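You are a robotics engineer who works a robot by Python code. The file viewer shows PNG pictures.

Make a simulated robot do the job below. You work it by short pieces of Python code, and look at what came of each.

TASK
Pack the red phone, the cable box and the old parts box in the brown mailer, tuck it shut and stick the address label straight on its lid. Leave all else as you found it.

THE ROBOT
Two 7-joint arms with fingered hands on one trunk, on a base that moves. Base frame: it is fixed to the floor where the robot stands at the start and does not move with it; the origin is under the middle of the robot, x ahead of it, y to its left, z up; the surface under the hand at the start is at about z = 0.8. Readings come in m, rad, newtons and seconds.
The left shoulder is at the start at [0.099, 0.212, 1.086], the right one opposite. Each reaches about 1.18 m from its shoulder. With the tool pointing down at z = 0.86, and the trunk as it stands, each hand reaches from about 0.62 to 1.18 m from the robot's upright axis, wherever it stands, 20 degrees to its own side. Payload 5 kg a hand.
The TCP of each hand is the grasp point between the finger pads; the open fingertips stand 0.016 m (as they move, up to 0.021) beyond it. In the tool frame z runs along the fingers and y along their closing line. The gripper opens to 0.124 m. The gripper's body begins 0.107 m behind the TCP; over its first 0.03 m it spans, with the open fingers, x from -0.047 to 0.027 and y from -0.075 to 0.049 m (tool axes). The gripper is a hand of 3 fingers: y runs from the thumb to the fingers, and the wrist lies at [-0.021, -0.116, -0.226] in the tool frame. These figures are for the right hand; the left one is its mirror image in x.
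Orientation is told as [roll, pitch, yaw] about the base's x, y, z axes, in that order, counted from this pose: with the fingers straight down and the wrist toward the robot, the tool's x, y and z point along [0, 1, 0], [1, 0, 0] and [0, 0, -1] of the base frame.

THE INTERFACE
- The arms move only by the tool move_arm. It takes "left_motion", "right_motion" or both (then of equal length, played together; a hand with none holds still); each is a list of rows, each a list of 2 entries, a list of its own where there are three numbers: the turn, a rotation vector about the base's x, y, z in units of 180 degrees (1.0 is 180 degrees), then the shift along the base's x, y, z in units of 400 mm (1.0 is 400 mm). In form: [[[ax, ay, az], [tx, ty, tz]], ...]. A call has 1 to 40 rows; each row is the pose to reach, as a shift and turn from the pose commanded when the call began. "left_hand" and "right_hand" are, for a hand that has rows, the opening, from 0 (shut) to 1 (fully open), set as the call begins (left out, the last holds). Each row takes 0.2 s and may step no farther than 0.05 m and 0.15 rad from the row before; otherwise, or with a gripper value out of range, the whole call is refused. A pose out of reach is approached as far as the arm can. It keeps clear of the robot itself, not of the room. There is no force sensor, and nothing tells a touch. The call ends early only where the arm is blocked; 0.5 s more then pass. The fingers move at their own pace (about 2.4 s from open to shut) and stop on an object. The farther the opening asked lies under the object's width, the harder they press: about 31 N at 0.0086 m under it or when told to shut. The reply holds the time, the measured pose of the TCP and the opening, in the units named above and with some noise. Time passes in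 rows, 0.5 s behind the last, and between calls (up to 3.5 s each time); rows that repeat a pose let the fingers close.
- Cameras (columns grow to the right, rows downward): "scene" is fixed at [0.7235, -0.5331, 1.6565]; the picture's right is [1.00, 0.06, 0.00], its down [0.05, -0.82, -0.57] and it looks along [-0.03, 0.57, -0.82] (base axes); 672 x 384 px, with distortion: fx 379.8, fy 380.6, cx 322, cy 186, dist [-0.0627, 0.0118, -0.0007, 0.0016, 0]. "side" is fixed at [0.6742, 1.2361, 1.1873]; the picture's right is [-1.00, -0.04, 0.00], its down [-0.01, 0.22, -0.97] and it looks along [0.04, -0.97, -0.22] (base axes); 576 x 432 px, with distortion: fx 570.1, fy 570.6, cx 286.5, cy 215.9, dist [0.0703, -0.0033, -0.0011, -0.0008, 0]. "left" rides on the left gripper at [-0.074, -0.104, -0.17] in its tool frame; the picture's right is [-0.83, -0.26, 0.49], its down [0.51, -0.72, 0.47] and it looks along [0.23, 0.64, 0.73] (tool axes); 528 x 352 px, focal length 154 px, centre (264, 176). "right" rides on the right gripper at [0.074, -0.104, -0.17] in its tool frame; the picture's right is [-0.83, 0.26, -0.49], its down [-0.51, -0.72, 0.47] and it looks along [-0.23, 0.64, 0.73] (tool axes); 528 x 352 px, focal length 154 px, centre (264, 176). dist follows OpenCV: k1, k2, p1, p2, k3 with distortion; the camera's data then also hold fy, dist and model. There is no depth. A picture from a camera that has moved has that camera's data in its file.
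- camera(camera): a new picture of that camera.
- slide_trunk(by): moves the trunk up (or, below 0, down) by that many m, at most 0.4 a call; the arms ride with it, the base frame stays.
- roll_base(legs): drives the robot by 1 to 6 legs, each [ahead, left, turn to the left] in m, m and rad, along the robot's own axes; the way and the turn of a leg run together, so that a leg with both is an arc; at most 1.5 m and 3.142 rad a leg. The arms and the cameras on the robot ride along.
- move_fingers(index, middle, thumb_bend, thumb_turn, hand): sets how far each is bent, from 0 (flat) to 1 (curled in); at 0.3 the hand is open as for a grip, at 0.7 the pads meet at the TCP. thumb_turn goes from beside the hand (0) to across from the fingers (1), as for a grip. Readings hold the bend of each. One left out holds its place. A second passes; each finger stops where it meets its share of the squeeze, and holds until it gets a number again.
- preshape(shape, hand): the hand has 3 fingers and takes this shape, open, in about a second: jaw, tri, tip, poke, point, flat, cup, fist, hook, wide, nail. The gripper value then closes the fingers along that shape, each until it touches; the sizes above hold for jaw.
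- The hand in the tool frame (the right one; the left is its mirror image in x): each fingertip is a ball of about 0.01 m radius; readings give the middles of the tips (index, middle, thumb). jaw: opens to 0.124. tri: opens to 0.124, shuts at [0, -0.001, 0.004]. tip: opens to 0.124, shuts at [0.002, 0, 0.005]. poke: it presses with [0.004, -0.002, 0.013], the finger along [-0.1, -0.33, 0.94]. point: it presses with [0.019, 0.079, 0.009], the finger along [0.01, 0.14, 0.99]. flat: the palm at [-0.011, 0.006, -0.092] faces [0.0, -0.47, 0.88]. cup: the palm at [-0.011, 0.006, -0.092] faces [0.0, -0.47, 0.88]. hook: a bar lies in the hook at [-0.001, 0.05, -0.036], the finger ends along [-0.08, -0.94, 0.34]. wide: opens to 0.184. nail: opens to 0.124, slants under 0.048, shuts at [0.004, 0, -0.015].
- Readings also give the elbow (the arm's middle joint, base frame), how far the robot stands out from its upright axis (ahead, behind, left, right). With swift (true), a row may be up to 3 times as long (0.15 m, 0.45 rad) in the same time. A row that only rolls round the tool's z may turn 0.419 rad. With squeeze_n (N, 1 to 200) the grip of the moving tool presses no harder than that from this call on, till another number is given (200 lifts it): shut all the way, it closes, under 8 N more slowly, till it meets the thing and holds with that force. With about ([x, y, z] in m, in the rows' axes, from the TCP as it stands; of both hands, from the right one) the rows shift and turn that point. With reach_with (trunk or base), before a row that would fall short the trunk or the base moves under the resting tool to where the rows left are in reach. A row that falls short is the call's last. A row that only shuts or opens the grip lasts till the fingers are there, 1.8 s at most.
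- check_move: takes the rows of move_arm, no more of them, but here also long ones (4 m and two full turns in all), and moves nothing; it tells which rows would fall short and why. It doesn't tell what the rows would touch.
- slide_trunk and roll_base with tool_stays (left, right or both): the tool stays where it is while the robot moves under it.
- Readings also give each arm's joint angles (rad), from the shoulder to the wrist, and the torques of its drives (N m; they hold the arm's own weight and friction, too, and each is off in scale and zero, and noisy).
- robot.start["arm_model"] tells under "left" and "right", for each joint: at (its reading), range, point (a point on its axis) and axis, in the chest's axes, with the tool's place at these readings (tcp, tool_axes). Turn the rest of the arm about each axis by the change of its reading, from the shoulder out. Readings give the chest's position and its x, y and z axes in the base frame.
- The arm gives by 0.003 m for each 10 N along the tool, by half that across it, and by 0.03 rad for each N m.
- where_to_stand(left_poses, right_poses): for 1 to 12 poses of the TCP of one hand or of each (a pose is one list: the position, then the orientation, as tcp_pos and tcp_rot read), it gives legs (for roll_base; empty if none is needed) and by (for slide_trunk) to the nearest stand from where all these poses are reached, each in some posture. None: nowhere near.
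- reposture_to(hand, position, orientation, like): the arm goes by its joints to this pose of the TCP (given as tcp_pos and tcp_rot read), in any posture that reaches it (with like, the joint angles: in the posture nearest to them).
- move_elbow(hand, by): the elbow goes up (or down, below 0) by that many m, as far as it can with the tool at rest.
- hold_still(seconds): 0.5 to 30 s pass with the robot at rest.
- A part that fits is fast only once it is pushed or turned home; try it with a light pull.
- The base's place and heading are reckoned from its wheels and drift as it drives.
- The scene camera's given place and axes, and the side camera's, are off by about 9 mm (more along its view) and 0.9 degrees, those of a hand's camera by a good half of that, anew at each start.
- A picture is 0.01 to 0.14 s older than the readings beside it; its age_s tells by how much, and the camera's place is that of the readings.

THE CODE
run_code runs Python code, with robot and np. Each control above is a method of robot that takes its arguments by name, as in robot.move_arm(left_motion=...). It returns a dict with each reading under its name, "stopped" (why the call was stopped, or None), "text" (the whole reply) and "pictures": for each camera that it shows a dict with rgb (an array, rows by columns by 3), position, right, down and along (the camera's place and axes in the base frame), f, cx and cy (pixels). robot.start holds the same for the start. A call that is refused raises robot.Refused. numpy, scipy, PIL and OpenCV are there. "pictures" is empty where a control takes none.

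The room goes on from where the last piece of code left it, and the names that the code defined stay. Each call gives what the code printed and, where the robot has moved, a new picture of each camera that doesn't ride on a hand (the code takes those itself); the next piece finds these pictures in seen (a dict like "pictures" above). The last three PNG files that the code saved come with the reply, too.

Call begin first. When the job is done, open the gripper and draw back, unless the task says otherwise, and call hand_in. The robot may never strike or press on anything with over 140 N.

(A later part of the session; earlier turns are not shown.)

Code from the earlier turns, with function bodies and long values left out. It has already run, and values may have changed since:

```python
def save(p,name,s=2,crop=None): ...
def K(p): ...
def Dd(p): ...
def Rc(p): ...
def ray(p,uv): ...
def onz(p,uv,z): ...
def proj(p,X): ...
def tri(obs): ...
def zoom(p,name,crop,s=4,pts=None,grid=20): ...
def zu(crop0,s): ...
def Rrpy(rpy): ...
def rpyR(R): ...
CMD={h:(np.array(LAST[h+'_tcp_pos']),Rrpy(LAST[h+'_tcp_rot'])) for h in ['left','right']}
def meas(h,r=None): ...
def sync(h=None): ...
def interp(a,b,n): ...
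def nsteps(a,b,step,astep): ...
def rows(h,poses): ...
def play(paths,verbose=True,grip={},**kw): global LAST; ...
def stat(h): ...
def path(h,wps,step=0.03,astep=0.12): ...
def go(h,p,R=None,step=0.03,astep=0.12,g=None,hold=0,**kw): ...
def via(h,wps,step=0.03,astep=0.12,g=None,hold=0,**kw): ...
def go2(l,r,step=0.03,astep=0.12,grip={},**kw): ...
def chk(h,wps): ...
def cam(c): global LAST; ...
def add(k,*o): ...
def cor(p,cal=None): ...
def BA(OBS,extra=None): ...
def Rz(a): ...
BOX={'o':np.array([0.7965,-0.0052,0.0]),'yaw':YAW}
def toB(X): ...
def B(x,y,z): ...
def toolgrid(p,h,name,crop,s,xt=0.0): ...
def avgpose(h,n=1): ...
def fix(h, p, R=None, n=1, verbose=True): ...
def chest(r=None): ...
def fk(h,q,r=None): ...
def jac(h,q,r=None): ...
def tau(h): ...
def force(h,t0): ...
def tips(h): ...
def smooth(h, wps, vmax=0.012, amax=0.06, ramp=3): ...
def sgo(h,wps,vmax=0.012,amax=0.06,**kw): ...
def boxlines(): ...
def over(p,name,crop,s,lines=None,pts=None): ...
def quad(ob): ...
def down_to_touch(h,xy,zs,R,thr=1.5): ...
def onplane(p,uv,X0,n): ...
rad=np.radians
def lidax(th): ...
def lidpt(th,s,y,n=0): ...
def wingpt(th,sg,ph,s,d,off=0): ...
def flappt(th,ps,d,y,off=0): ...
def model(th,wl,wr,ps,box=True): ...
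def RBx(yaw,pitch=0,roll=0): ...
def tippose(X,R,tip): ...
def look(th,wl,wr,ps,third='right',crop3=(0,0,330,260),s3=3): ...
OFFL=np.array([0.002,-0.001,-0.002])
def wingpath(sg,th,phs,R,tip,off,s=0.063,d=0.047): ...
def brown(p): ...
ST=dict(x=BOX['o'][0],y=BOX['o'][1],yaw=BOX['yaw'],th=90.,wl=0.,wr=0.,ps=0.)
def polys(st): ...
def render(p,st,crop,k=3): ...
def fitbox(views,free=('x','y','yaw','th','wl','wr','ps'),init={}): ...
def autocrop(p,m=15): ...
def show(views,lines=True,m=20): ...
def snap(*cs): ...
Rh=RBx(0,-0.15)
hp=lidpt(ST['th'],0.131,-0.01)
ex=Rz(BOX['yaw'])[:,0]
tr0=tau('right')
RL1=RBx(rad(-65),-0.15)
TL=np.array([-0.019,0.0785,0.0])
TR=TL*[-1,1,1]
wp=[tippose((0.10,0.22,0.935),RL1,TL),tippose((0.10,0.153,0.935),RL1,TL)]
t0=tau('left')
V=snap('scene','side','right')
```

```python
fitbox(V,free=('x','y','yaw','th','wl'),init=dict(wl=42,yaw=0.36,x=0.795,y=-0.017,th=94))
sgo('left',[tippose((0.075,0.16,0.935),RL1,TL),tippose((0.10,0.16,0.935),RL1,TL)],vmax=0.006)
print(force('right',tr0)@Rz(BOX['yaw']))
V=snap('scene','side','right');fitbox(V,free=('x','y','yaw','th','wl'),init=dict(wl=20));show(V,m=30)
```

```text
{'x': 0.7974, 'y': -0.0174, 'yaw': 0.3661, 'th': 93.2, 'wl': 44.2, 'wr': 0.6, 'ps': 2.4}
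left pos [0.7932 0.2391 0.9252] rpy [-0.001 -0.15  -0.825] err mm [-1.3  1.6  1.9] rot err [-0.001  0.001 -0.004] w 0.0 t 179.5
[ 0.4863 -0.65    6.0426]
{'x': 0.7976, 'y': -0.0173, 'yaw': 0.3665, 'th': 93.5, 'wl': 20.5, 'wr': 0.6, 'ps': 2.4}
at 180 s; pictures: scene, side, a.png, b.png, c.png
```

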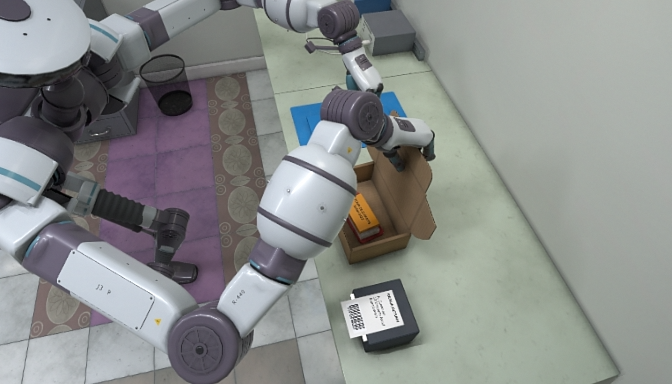

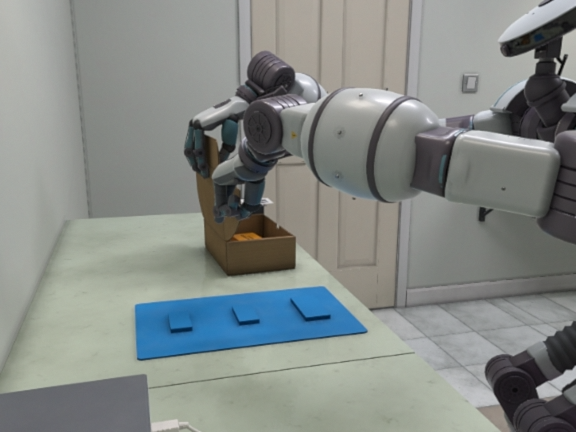

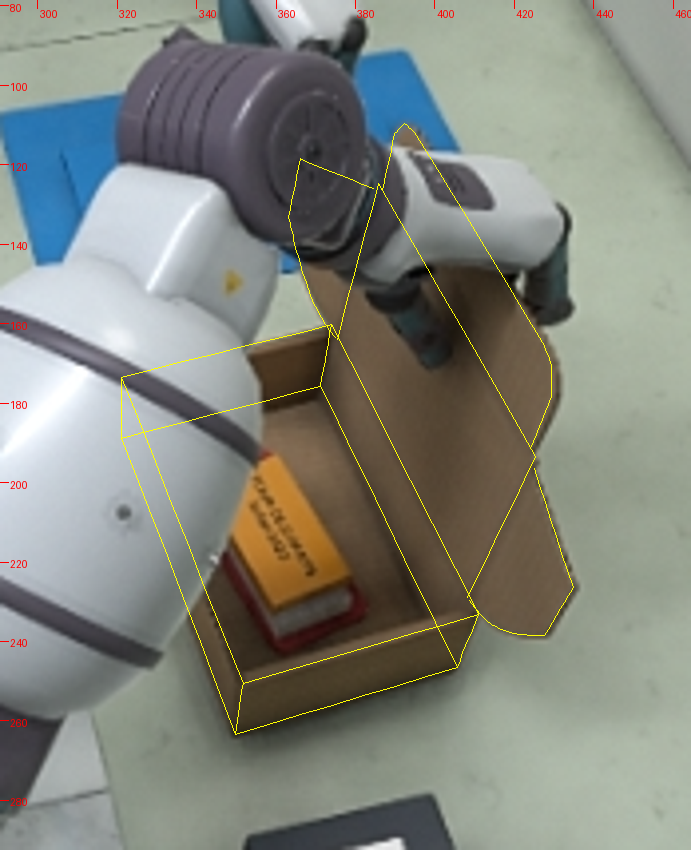

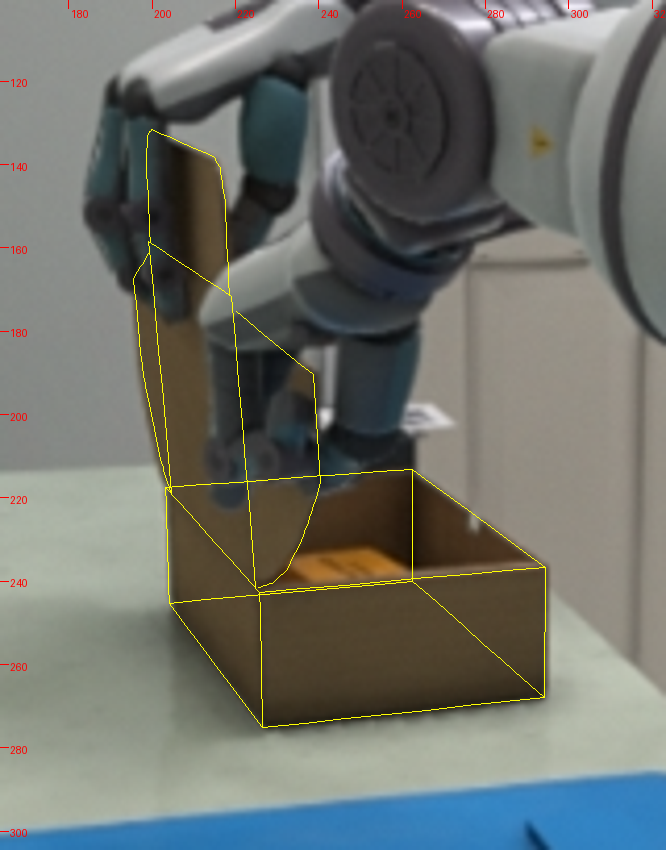

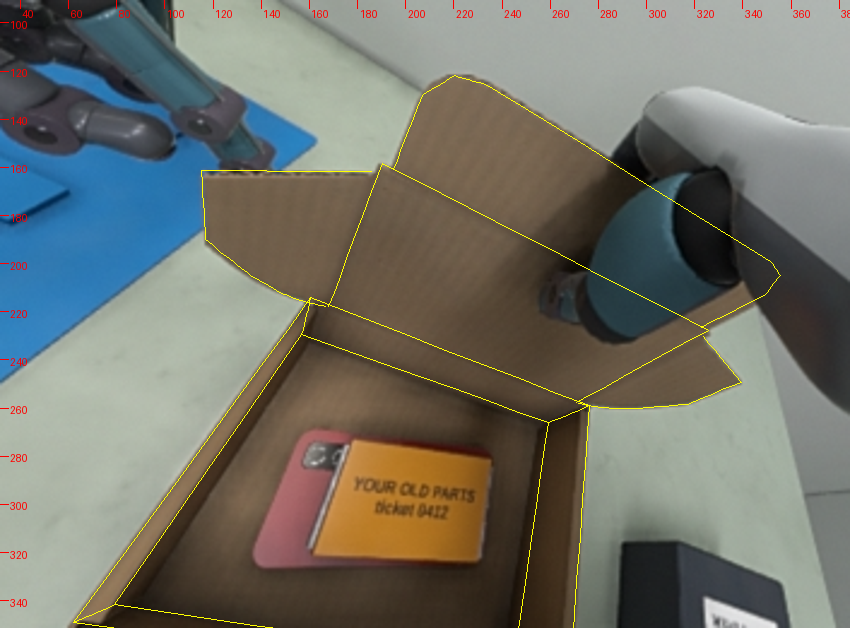

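```python
ex=Rz(BOX['yaw'])[:,0]
go('right',CMD['right'][0]-ex*0.004,verbose=False)
for i in range(5):
    go('right',CMD['right'][0]+[0,0,-0.0015],verbose=False); F=force('right',tr0); print(F@Rz(BOX['yaw']),toB(meas('right')[0]))
    if F[2]>12: break
RL1=RBx(rad(-68),-0.15)
t0=tau('left')
for phs in ([20,40,60],[75,90],[100,112]):
    sgo('left',wingpath(1,92,phs,RL1,TL,OFFL,d=0.045),vmax=0.005)
    print(toB(tips('left')[0]),force('left',t0)@Rz(BOX['yaw']),force('right',tr0)@Rz(BOX['yaw']))
V=snap('scene','side','right');fitbox(V,free=('x','y','yaw','th','wl'),init=dict(wl=105));show(V,m=30)
```

```text
[0.0864 1.4412 9.4061] [ 0.0763 -0.0091  1.0025]
[-0.1513 -0.9933 10.3067] [ 0.076  -0.0111  1.0018]
[ 0.1225 -1.9076 13.4766] [ 0.0773 -0.0116  1.0004]
left pos [0.7497 0.1953 0.9238] rpy [-0.003 -0.151 -0.818] err mm [-1.9  1.7  1.9] rot err [-0.003  0.001  0.002] w 0.1191 t 185.6
[0.0434 0.1382 0.936 ] [1.1074 2.6127 1.9401] [-0.1434  1.2468 12.5272]
left pos [0.7472 0.1702 0.9239] rpy [-0.001 -0.151 -0.822] err mm [-0.9  0.4  1.6] rot err [-0.001  0.    -0.002] w 0.1191 t 187.7
[0.031  0.1156 0.9355] [-0.6165  3.1417  1.2471] [-0.9333 -2.1145 11.1477]
left pos [0.752  0.1562 0.9237] rpy [-0.003 -0.151 -0.822] err mm [-1.5  3.3  1.4] rot err [-0.003  0.001 -0.002] w 0.1191 t 189.5
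[0.0311 0.1    0.9366] [-1.5676  3.5721  1.624 ] [ 0.2665 -2.4982 10.2196]
{'x': 0.7969, 'y': -0.018, 'yaw': 0.3769, 'th': 91.8, 'wl': 113.2, 'wr': 0.6, 'ps': 2.4}
at 190 s; pictures: scene, side, a.png, b.png, c.png
```

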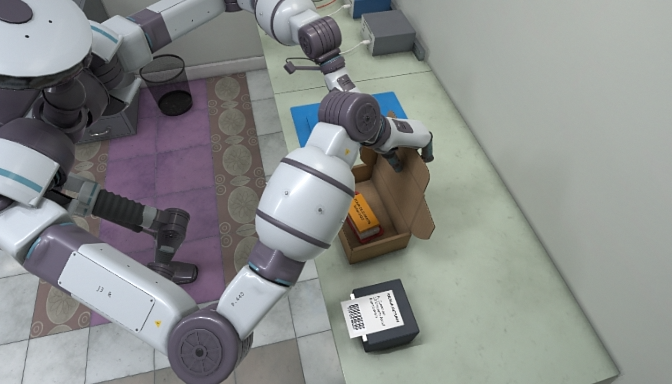

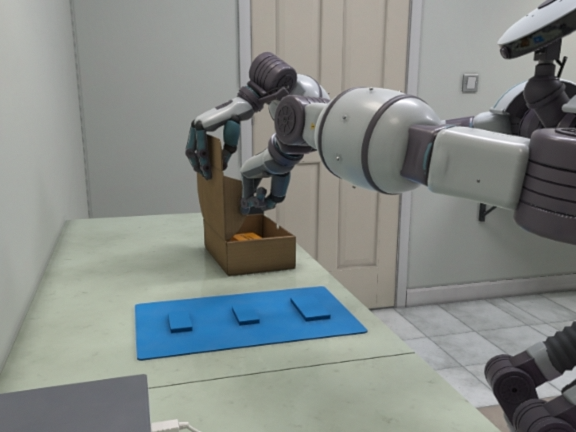

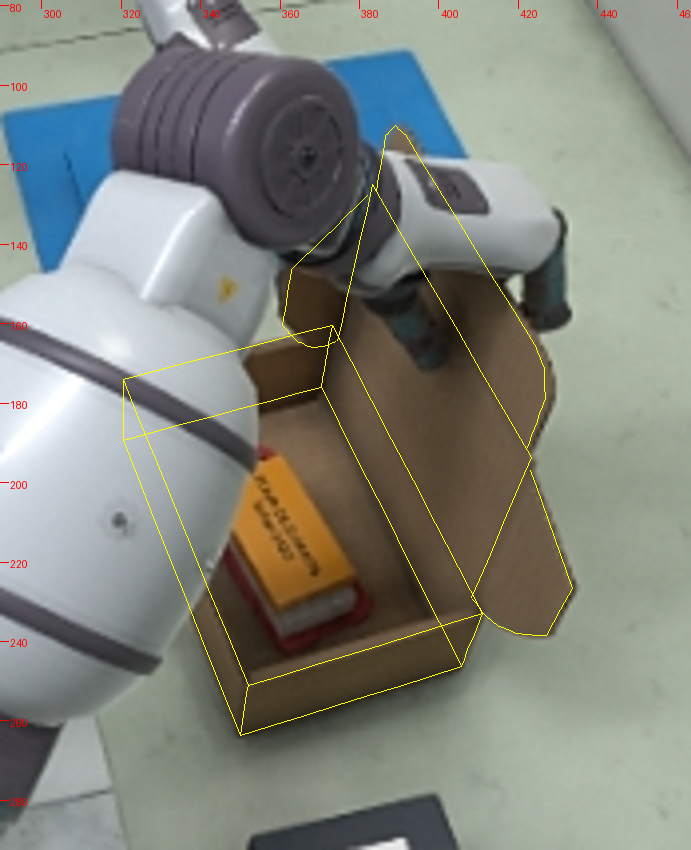

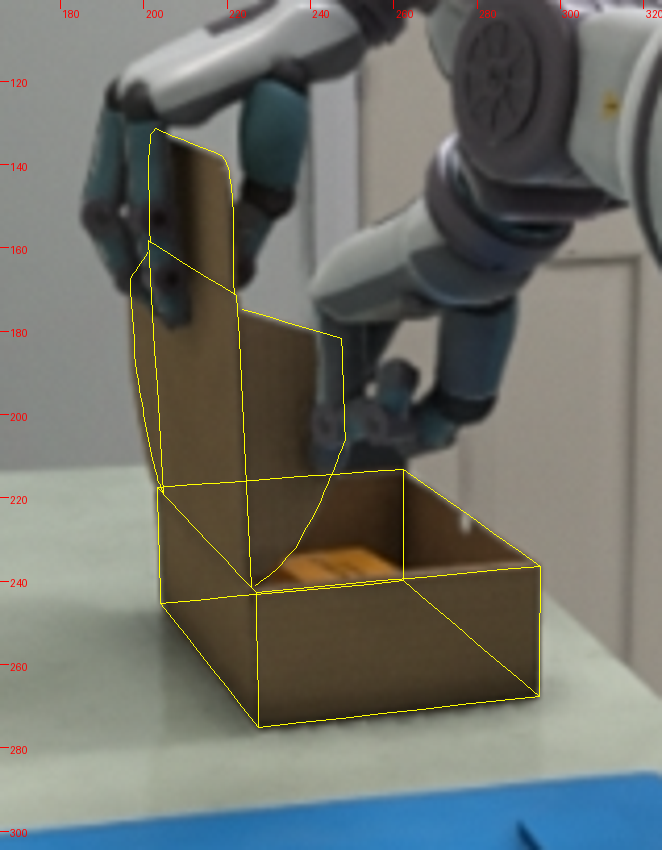

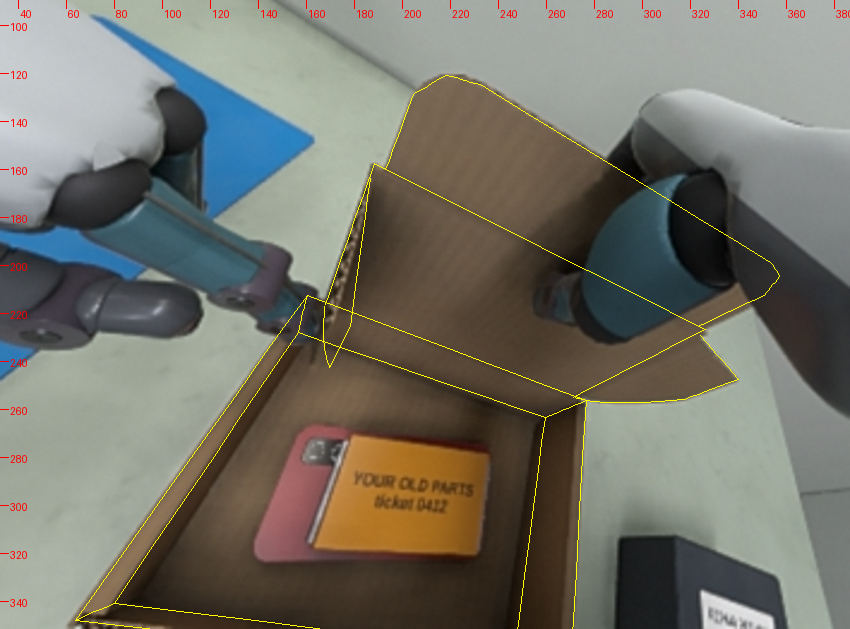

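```python
sgo('left',wingpath(1,92,[120,130],RL1,TL,OFFL,d=0.045),vmax=0.005)
print(toB(tips('left')[0]),force('left',t0)@Rz(BOX['yaw']),force('right',tr0)@Rz(BOX['yaw']))
Vr=snap('right');over(Vr[0],'c.png',(100,130,260,290),5,lines=model(92,125,0,0,box=False))
sgo('left',wingpath(1,92,[115,100,85],RL1,TL,OFFL,d=0.045)+[tippose((0.03,0.16,0.94),RL1,TL),tippose((0.0,0.22,0.95),RL1,TL)],vmax=0.01)
V=snap('scene','side','right','left');fitbox(V,free=('x','y','yaw','th','wl'),init=dict(wl=95))
over(V[2],'b.png',(100,130,260,290),5,lines=model(ST['th'],ST['wl'],0,0,box=False));show([V[3]],m=30)
```

```text
left pos [0.758  0.1421 0.9238] rpy [-0.003 -0.15  -0.829] err mm [-2.6  1.4  1.6] rot err [-0.002  0.002 -0.009] w 0.0 t 191.2
[0.0321 0.086  0.9346] [-2.5879  2.779  -0.1552] [ 0.5811 -0.8447 10.6512]
left pos [0.6739 0.2581 0.9403] rpy [-0.001 -0.152 -0.827] err mm [-2.9  1.8  2. ] rot err [-0.002 -0.001 -0.007] w 0.1188 t 195.3
{'x': 0.7963, 'y': -0.0168, 'yaw': 0.382, 'th': 91.9, 'wl': 85.4, 'wr': 0.6, 'ps': 2.4}
at 195 s; pictures: scene, side, c.png, b.png, a.png
```

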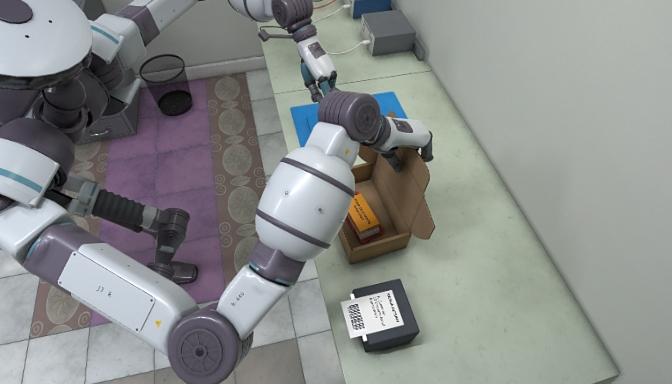

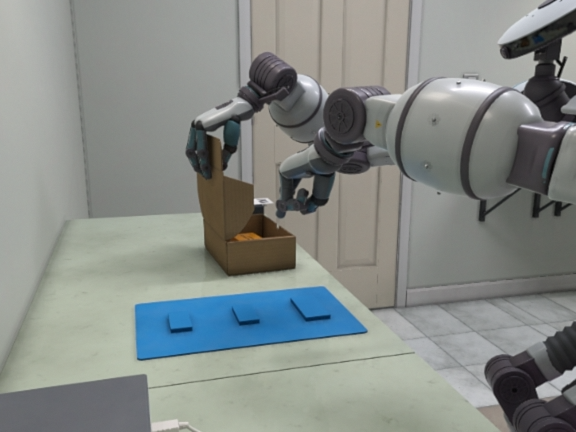

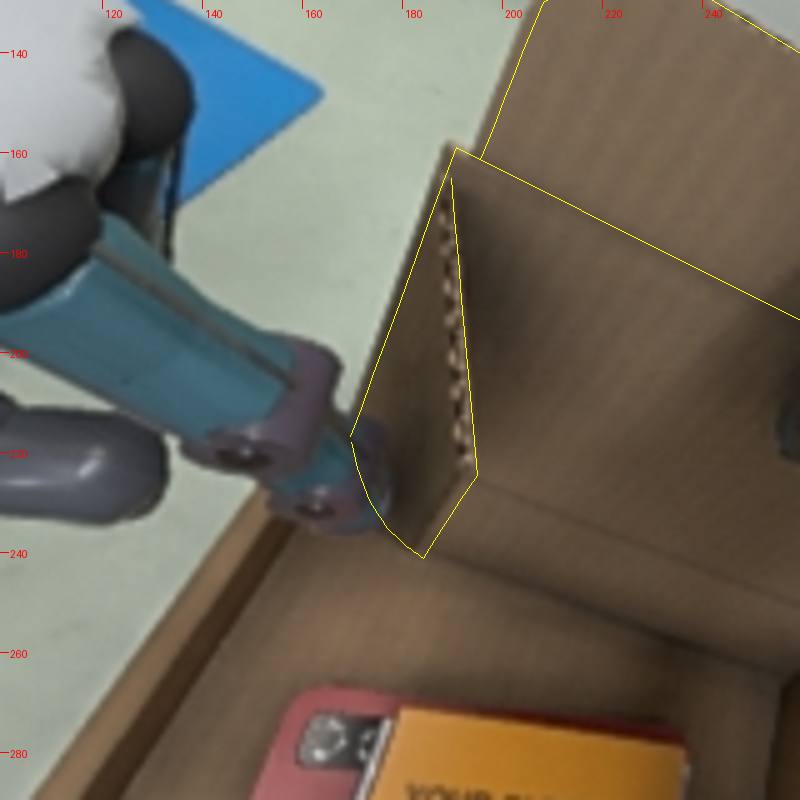

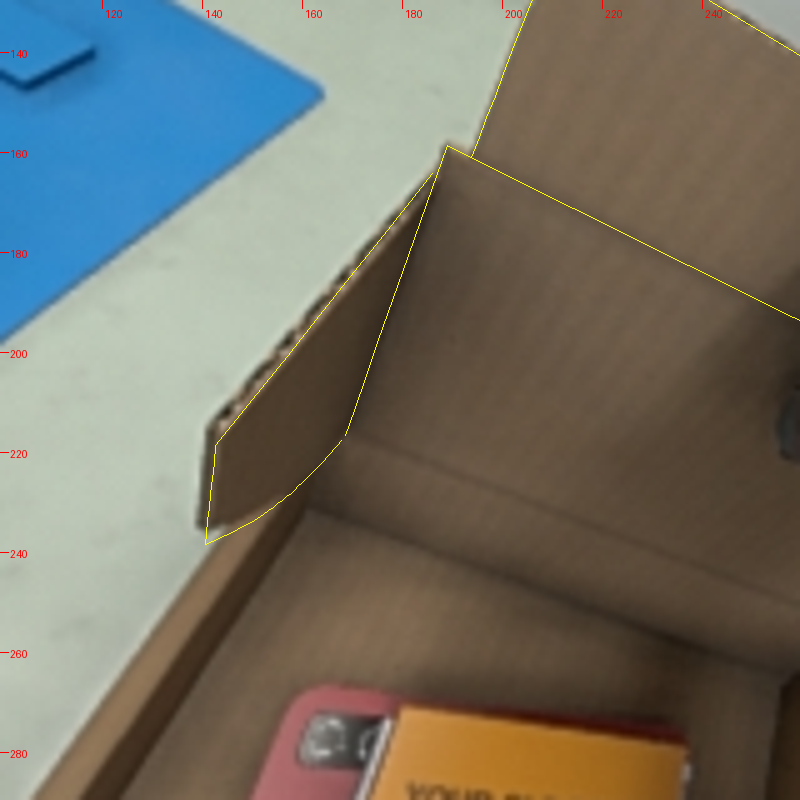

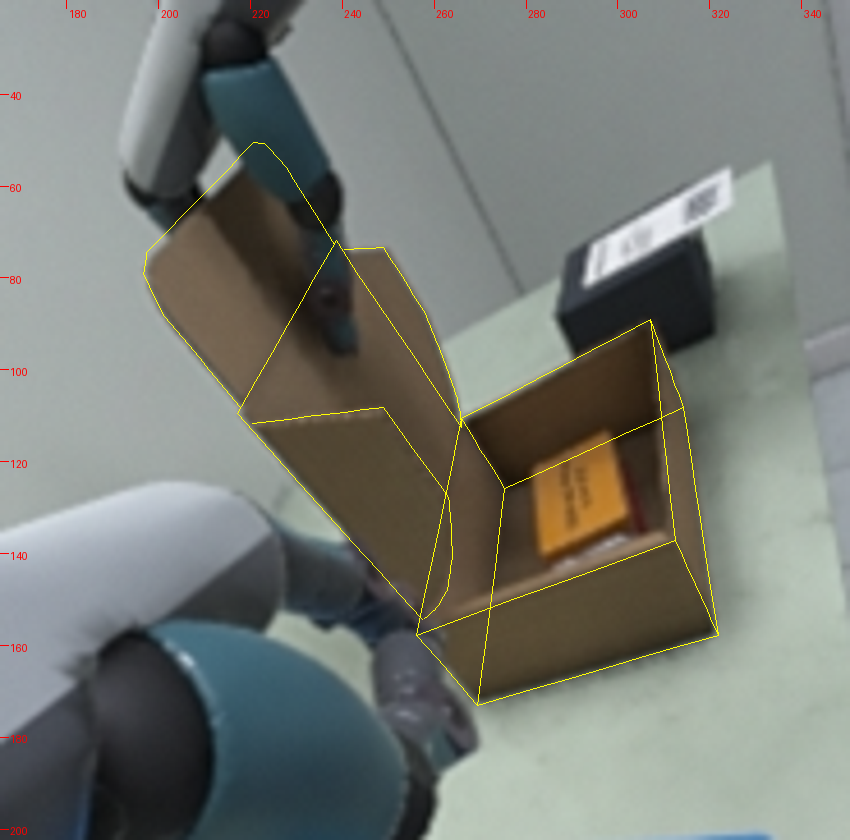

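```python
RL1=RBx(rad(-68),-0.15)
sgo('left',[tippose((0.03,0.14,0.935),RL1,TL)],vmax=0.02)
sgo('left',wingpath(1,92,[85,100,115,130,140,147],RL1,TL,OFFL,d=0.046),vmax=0.006)
print(toB(tips('left')[0]),force('left',t0)@Rz(BOX['yaw']),force('right',tr0)@Rz(BOX['yaw']))
Vr=snap('right');over(Vr[0],'c.png',(100,130,260,290),5,lines=model(92,140,0,0,box=False))
sgo('left',wingpath(1,92,[130,115,100,85],RL1,TL,OFFL,d=0.045)+[tippose((0.03,0.16,0.94),RL1,TL),tippose((0.0,0.24,0.97),RL1,TL)],vmax=0.01)
V=snap('scene','side','right','left');fitbox(V,free=('x','y','yaw','th','wl'),init=dict(wl=95))
over(V[2],'b.png',(100,130,260,290),5,lines=model(ST['th'],ST['wl'],0,0,box=False))
```

```text
left pos [0.7302 0.1954 0.9248] rpy [-0.002 -0.15  -0.807] err mm [-1.6  2.   1.5] rot err [-0.001  0.001 -0.002] w 0.1188 t 197.3
left pos [0.767  0.1353 0.9246] rpy [-0.001 -0.15  -0.811] err mm [-2.7  2.6  2.7] rot err [-0.001  0.001 -0.006] w 0.1188 t 200.7
[0.0389 0.0757 0.9356] [-3.1334  3.2758  0.158 ] [ 0.9807 -0.7552  9.973 ]
left pos [0.6639 0.2775 0.9599] rpy [-0.001 -0.151 -0.809] err mm [-2.8  2.5  1.6] rot err [-0.001  0.    -0.004] w 0.0001 t 205.5
{'x': 0.7965, 'y': -0.0166, 'yaw': 0.3822, 'th': 91.8, 'wl': 95.3, 'wr': 0.6, 'ps': 2.4}
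at 206 s; pictures: scene, side, c.png, b.png
```

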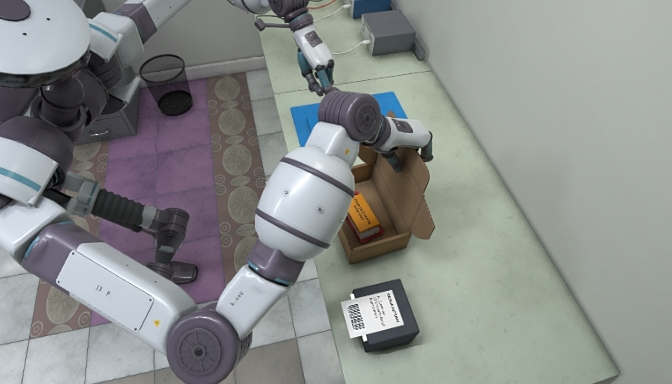

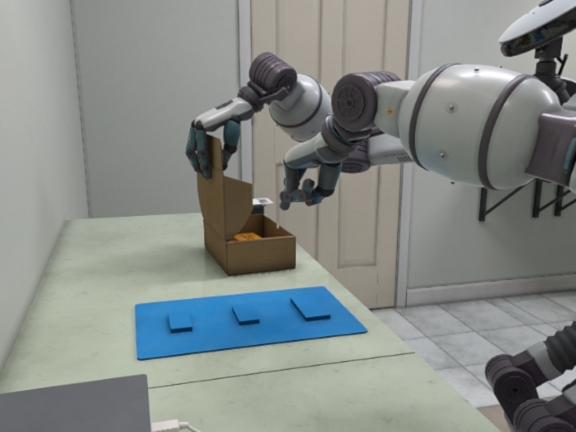

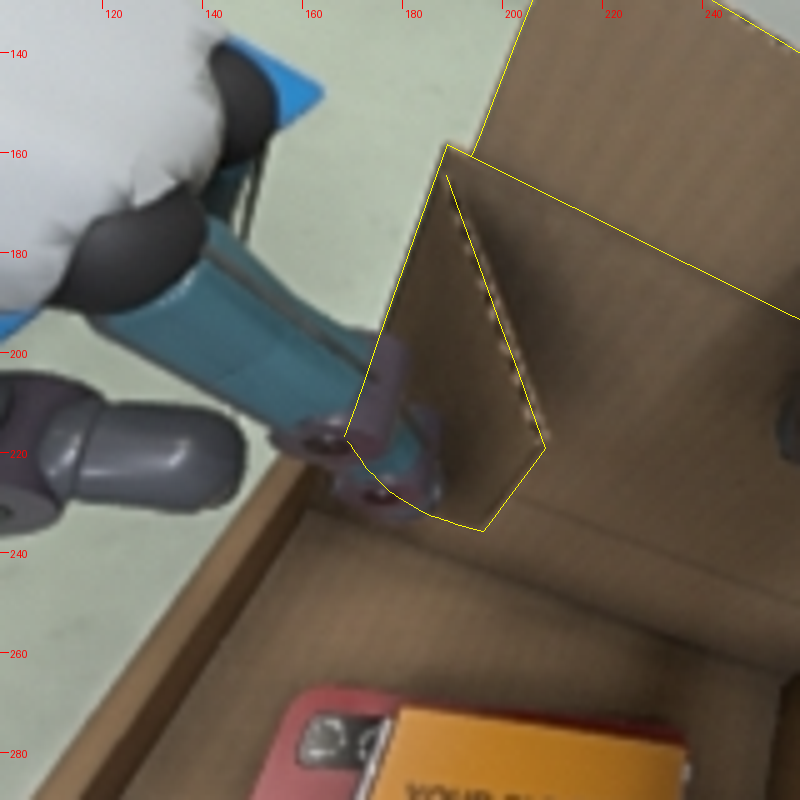

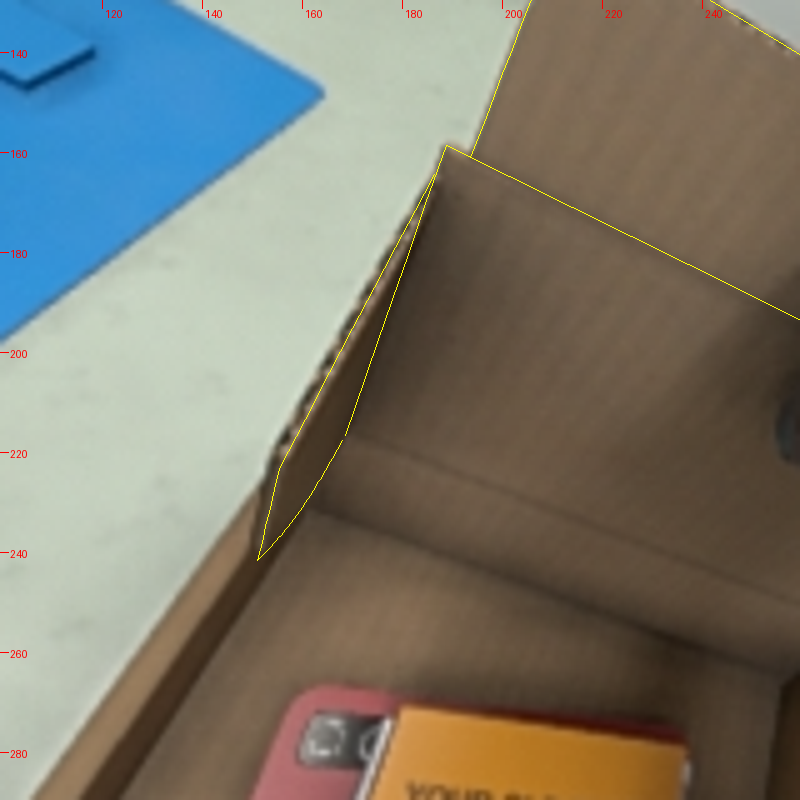

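```python
RL2=RBx(rad(-68),0.2)
def wingin(ph,s=0.099,d=0.05,dz=0):
    p,R=tippose(wingpt(92,1,ph,s,d,-0.0115)+[0,0,dz],RL2,TL); return (p+OFFL,R)
wp=[tippose((0.01,0.2,1.03),RL2,TL),wingin(103,dz=0.05),wingin(103)]
r=chk('left',wp+[wingin(60),wingin(20)])
sgo('left',wp,vmax=0.015); t0=tau('left')
print(toB(tips('left')))
Vr=snap('right');over(Vr[0],'c.png',(60,90,260,290),4,lines=model(92,95,0,0,box=False))
sgo('left',[wingin(a) for a in (90,75,60,45)],vmax=0.006)
print(force('left',t0)@Rz(BOX['yaw']),force('right',tr0)@Rz(BOX['yaw']))
Vr=snap('right');over(Vr[0],'a.png',(60,90,260,290),4,lines=model(92,45,0,0,box=False))
sgo('left',[wingin(a) for a in (60,75,90,102)],vmax=0.008)
V=snap('scene','side','right');fitbox(V,free=('x','y','yaw','th','wl'),init=dict(wl=80))
over(V[2],'b.png',(60,90,260,290),4,lines=model(ST['th'],ST['wl'],0,0,box=False))
```

```text
every row is in reach
left fingertips at the last pose, as now bent (base frame): [[0.787, 0.139, 0.971], [0.762, 0.212, 1.056], [0.761, 0.16, 1.011]]
left pos [0.756  0.1387 0.9874] rpy [-0.003  0.202 -0.806] err mm [-1.2  1.   1.8] rot err [-0.001  0.004 -0.001] w 0.0001 t 210.4
[[0.0307 0.0823 0.9715]
 [0.0358 0.1589 1.0571]
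 [0.0152 0.1113 1.0117]]
left pos [0.7392 0.186  0.9881] rpy [-0.003  0.201 -0.806] err mm [-2.   1.2  2.5] rot err [-0.001  0.003 -0.001] w 0.1189 t 213.3
[-0.1517 -0.0132  1.7688] [0.9522 0.402  9.6066]
left pos [0.7538 0.1405 0.9864] rpy [-0.003  0.202 -0.806] err mm [-2.8  2.2  0.7] rot err [-0.001  0.004 -0.001] w 0.1189 t 215.8
{'x': 0.7964, 'y': -0.0171, 'yaw': 0.375, 'th': 92.8, 'wl': 77.7, 'wr': 0.6, 'ps': 2.4}
at 216 s; pictures: scene, side, c.png, a.png, b.png
```

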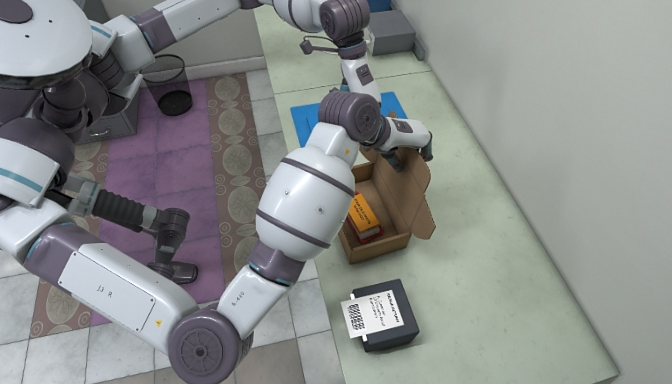

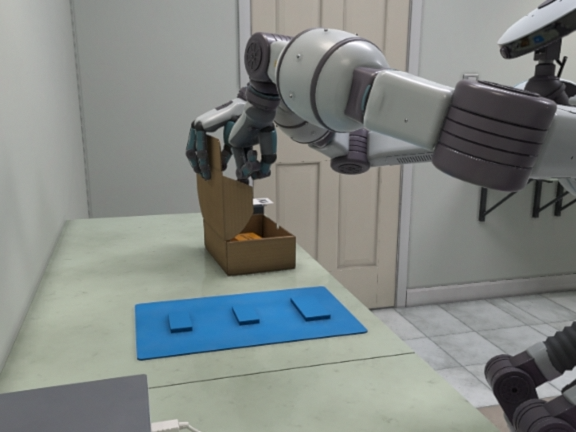

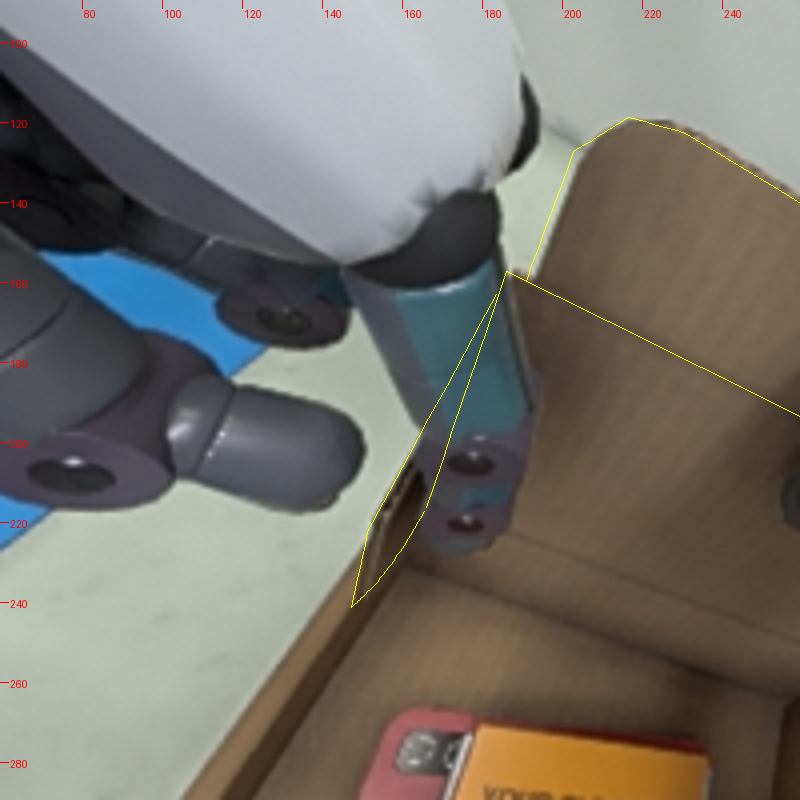

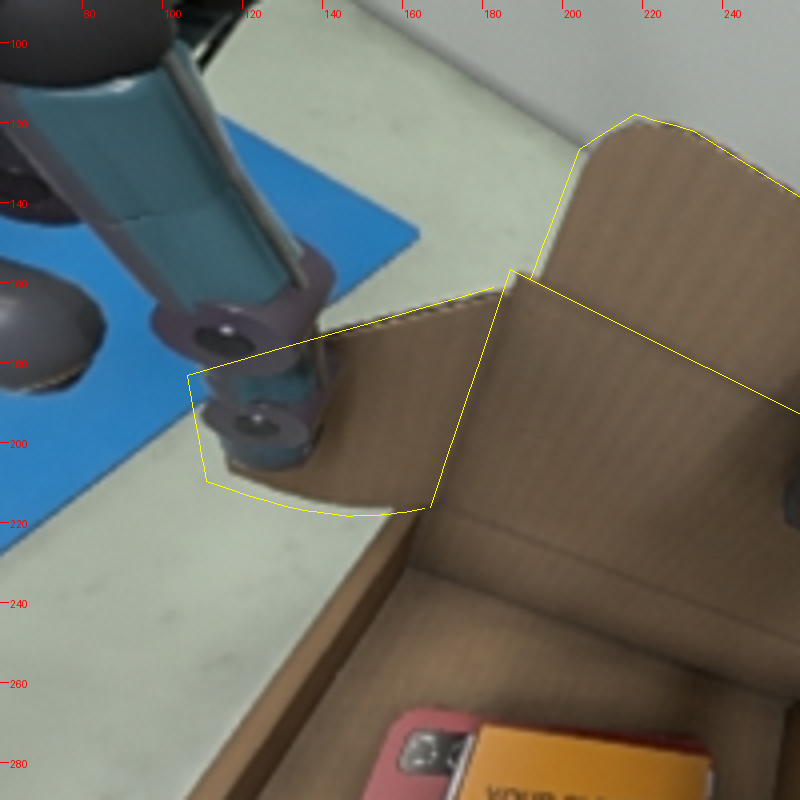

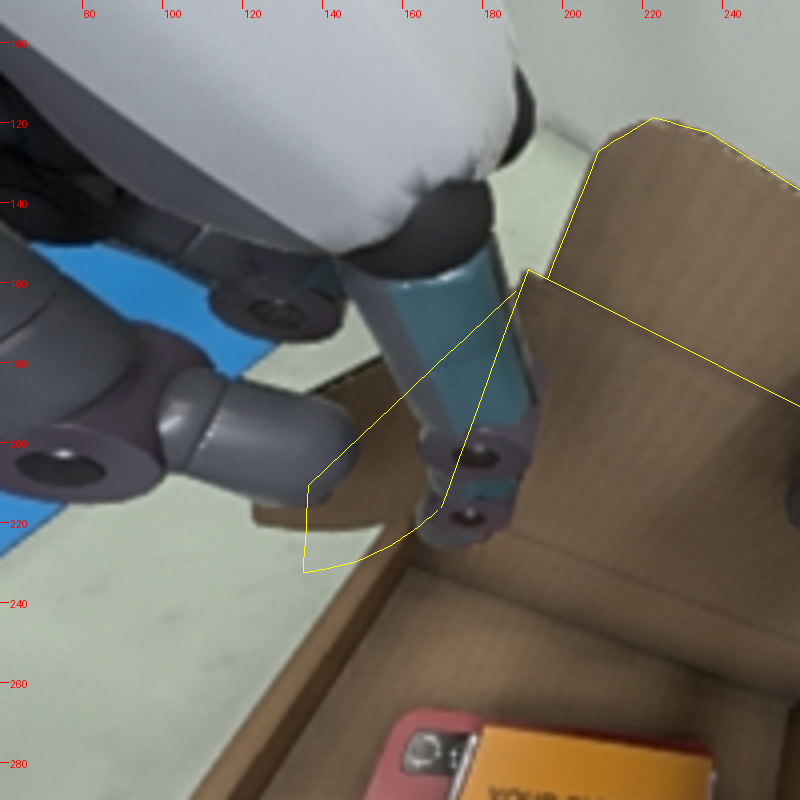

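```python
sgo('left',[wingin(100,dz=0.06),tippose((0.0,0.26,1.06),RL2,TL)],vmax=0.02)
go('right',CMD['right'][0]+[0,0,0.010],step=0.003); print(force('right',tr0))
go('right',CMD['right'][0],g=0.06/0.124,hold=2)
sgo('right',[(np.r_[CMD['right'][0][:2],1.125],None)],vmax=0.015)
RR1=RBx(rad(60),-0.15)
wp=[(B(0.0,-0.15,1.13),RBx(0.3,-0.15)),tippose((0.02,-0.27,1.03),RR1,TR)]
r=chk('right',wp+[tippose((0.10,-0.22,0.945),RR1,TR),tippose((0.10,-0.153,0.935),RR1,TR)]+[tippose(wingpt(92,-1,ph,0.063,0.049,0.0115),RR1,TR) for ph in [0,45,90,110]])
sgo('right',wp,vmax=0.03,amax=0.1)
LAST=robot.preshape(shape='point',hand='right');LAST=robot.preshape(shape='jaw',hand='left')
V=snap('scene','side','right','left');fitbox(V,init=dict(wl=60));show([V[0],V[2],V[3]],m=30)
```

```text
left pos [0.6592 0.2945 1.0764] rpy [-0.003  0.201 -0.806] err mm [-2.3  1.1  0.8] rot err [-0.001  0.003 -0.001] w 0.1189 t 219.7
right pos [0.8754 0.0023 1.0015] rpy [-0.002 -0.147  0.314] err mm [ 0.1  1.4 -1.9] rot err [-0.003  0.002  0.   ] w 0.0001 t 221.4
[-0.7564 -0.5691 -1.5539]
right pos [0.8752 0.0024 1.0012] rpy [-0.002 -0.147  0.314] err mm [-0.1  1.5 -2.2] rot err [-0.003  0.002  0.   ] w 0.0575 t 224.4
right pos [0.8739 0.0009 1.1233] rpy [-0.002 -0.147  0.314] err mm [-1.4  0.  -1.7] rot err [-0.003  0.002  0.   ] w 0.0575 t 227.0
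every row is in reach
right fingertips at the last pose, as now bent (base frame): [[0.86, -0.138, 0.924], [0.884, -0.141, 0.924], [0.856, -0.217, 0.913]]
right pos [ 0.9197 -0.3401  1.0183] rpy [-0.002 -0.153  1.423] err mm [-1.5  0.5  0. ] rot err [ 0.003 -0.002  0.   ] w 0.0575 t 230.7
{'x': 0.8013, 'y': -0.0171, 'yaw': 0.3689, 'th': 91.4, 'wl': 61.0, 'wr': -1.2, 'ps': 1.5}
at 233 s; pictures: scene, side, a.png, b.png, c.png
```

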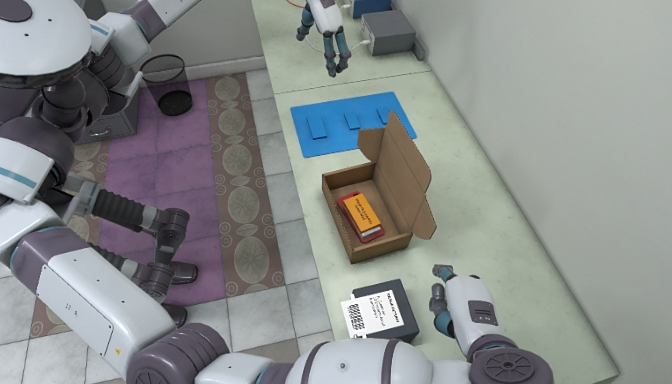

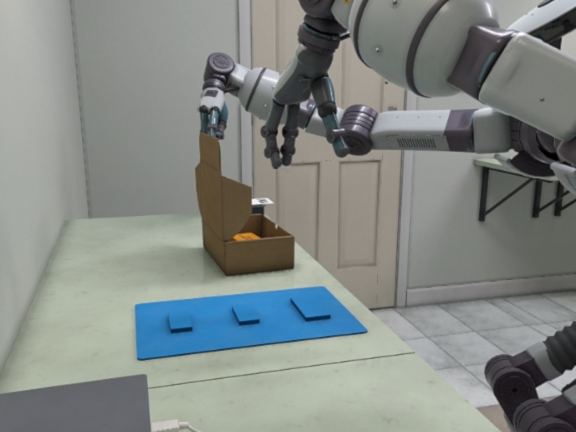

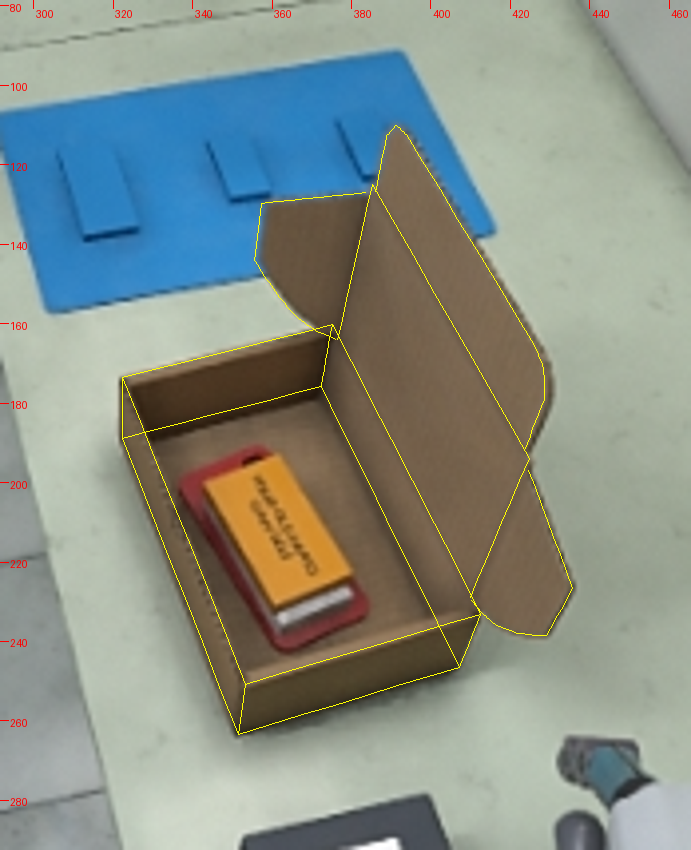

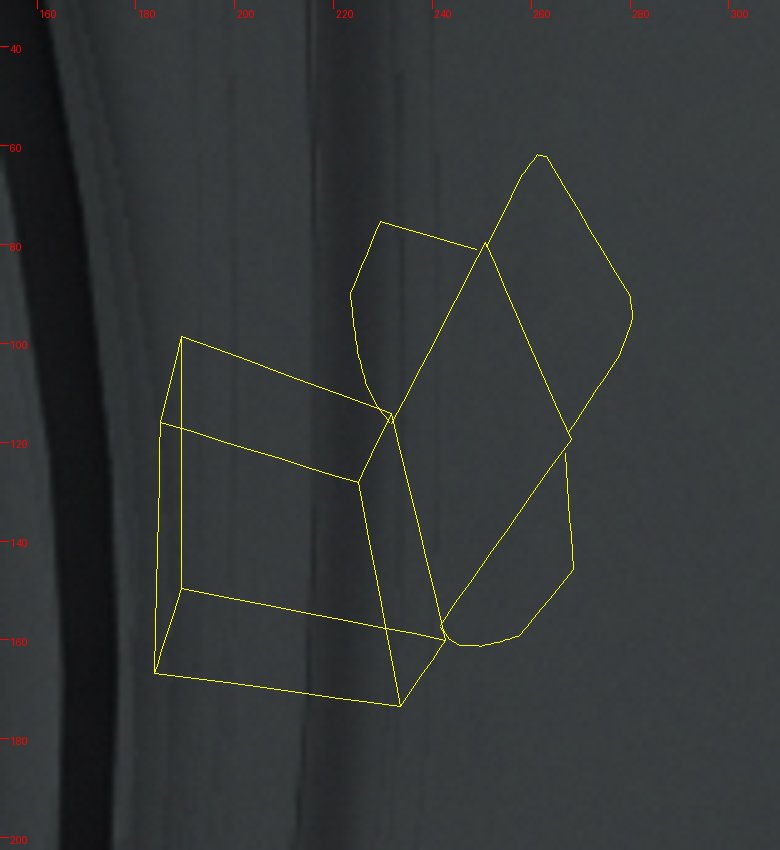

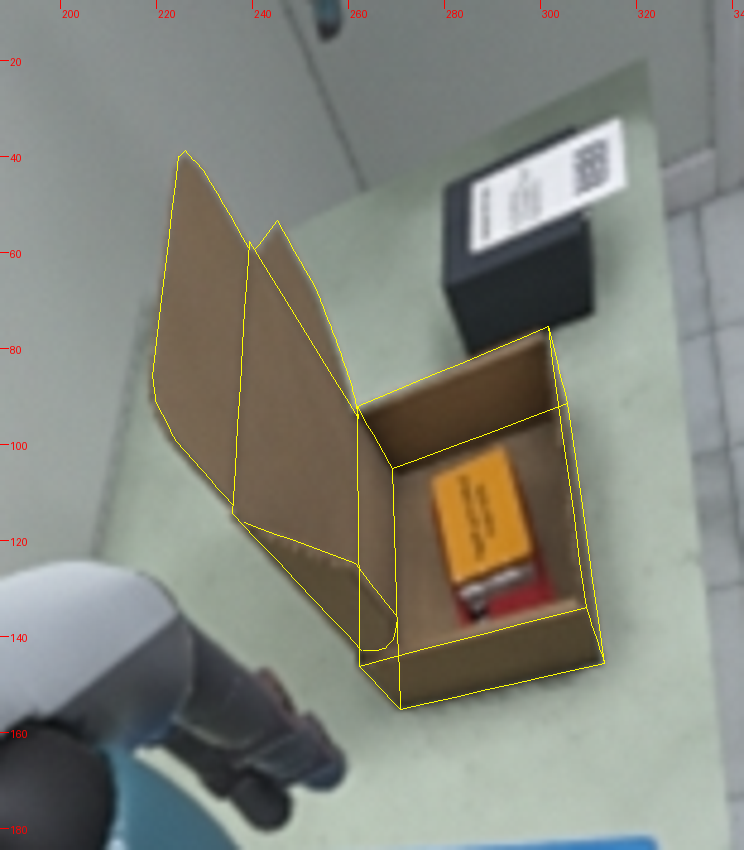

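```python
print(LAST['text'])
save(V[2],'a.png',1.5); zoom(V[1],'b.png',(170,20,400,180),4)
p,R,ax,pt=fk('right',LAST['right_joint angles']); print(pt,V[2]['position'])
```

```text
time_s: 233.2
left_tcp_pos: [0.6614, 0.2938, 1.0767]
left_tcp_rot: [-0.005, 0.202, -0.806]
left_gripper_width: 0.1166
left_shape: jaw
left_bend: [0.3, 0.33, 0.33, 1.0]
left_fingertips: [[-0.0089, 0.0702, 0.0038], [0.0148, 0.067, 0.0054], [-0.0012, -0.0688, 0.004]]
left_joint angles: [2.379, 1.127, -1.267, 1.89, 1.798, -1.536, 0.016]
left_joint torques: [30.36, -2.22, 15.99, -3.21, 0.16, 0.81, -0.15]
left_elbow: [0.333, 0.629, 1.1384]
right_tcp_pos: [0.9196, -0.3398, 1.0185]
right_tcp_rot: [-0.003, -0.151, 1.426]
right_gripper_width: 0.0001
right_shape: point
right_bend: [0.28, 1.0, 0.99, 0.87]
right_fingertips: [[0.0197, 0.0765, -0.0002], [-0.0146, -0.0075, -0.0678], [0.0227, 0.0367, -0.0315]]
right_joint angles: [2.072, 0.595, -0.721, 0.792, 1.702, -1.773, -1.162]
right_joint torques: [36.76, 2.87, 10.66, 6.1, 1.18, 0.62, 0.39]
right_elbow: [0.5096, -0.4621, 1.0596]
trunk travel left (down, up): [-0.273, 0.29]
robot x, y, heading: [0.0021, -0.0007, -0.004]
stands out: [0.974, 0.297, 0.717, 0.592]
chest position: [0.0828, -0.0002, 1.096]
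chest axes: [[0.8065, 0.0, -0.5912], [0.0, 1.0, 0.0], [0.5912, 0.0, 0.8065]]
[[ 0.0989 -0.1282  1.0842]
 [ 0.0989 -0.2119  1.0842]
 [ 0.2168 -0.2924  1.0686]
 [ 0.5084 -0.4604  1.0573]
 [ 0.6459 -0.4892  1.0961]
 [ 0.9185 -0.4906  1.2221]
 [ 0.9244 -0.4518  1.1835]] [ 0.8262 -0.4563  1.1726]
at 233 s; pictures: a.png, b.png
```

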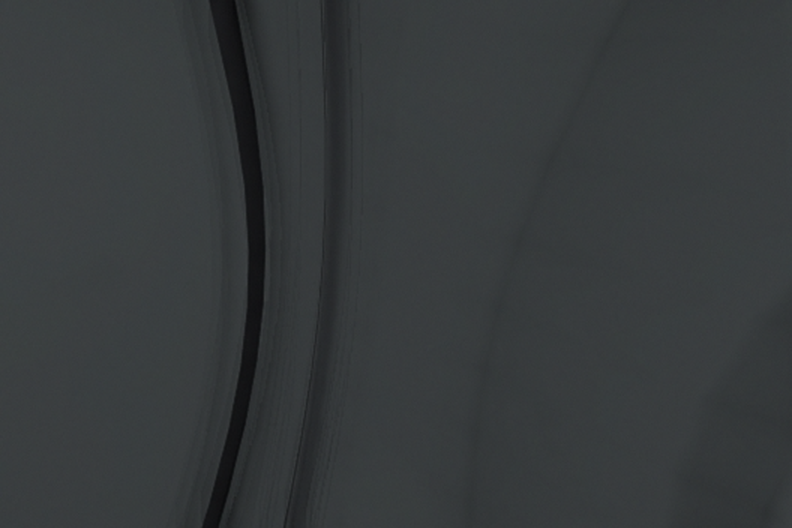

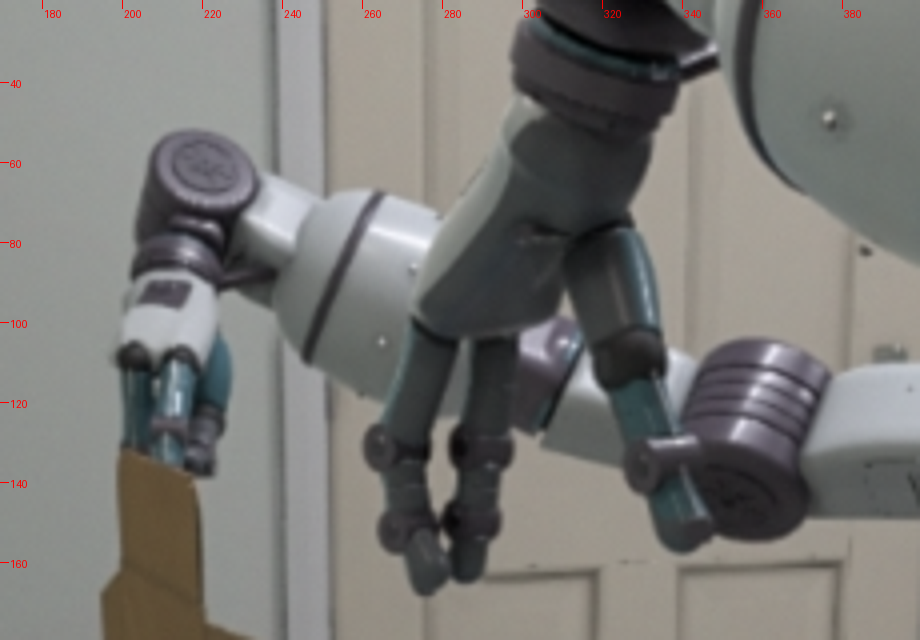

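```python
go2(([0.68,0.32,1.15],Rrpy([0,-0.1,-0.4])),([0.70,-0.34,1.15],Rrpy([0,-0.1,0.4])),step=0.03)
LAST=robot.roll_base(legs=[[-0.01,-0.29,0],[0,0,0.335]]); print(LAST['text']); sync()
```

```text
left pos [0.6779 0.3207 1.149 ] rpy [-0.002 -0.096 -0.403] err mm [-2.1  0.7 -1. ] rot err [-0.     0.004 -0.003] w 0.123 t 236.0
right pos [ 0.6987 -0.3409  1.1465] rpy [ 0.002 -0.1    0.401] err mm [-1.3 -0.9 -3.5] rot err [0.002 0.001 0.001] w 0.0001 t 236.0
time_s: 240.4
left_tcp_pos: [0.5285, 0.2246, 1.1506]
left_tcp_rot: [-0.003, -0.1, -0.078]
left_gripper_width: 0.1229
left_shape: jaw
left_bend: [0.3, 0.3, 0.3, 0.97]
left_fingertips: [[-0.0089, 0.0702, 0.0038], [0.0151, 0.0723, 0.0045], [0.0001, -0.0729, 0.0022]]
left_joint angles: [2.416, 1.243, -1.182, 1.972, 1.613, -1.384, 0.377]
left_joint torques: [26.32, -3.0, 14.68, -4.45, -0.39, 1.19, -0.06]
left_elbow: [0.0437, 0.413, 1.1361]
right_tcp_pos: [0.7622, -0.3962, 1.1459]
right_tcp_rot: [0.002, -0.096, 0.729]
right_gripper_width: 0.0001
right_shape: point
right_bend: [0.28, 1.0, 0.99, 0.87]
right_fingertips: [[0.0197, 0.0765, -0.0002], [-0.0146, -0.0075, -0.0678], [0.0227, 0.0367, -0.0315]]
right_joint angles: [1.967, 1.098, -0.618, 1.909, 1.459, -1.606, 0.311]
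right_joint torques: [22.24, 5.29, 16.61, -0.9, -0.13, 1.74, 0.41]
right_elbow: [0.5093, -0.7827, 1.0603]
trunk travel left (down, up): [-0.274, 0.289]
robot x, y, heading: [-0.0079, -0.3006, 0.325]
stands out: [0.778, 0.297, 0.74, 0.724]
chest position: [0.0684, -0.2709, 1.0983]
chest axes: [[0.7644, 0.2589, -0.5905], [-0.3202, 0.9474, 0.0008], [0.5597, 0.1884, 0.807]]
at 240 s; pictures: scene, side
```

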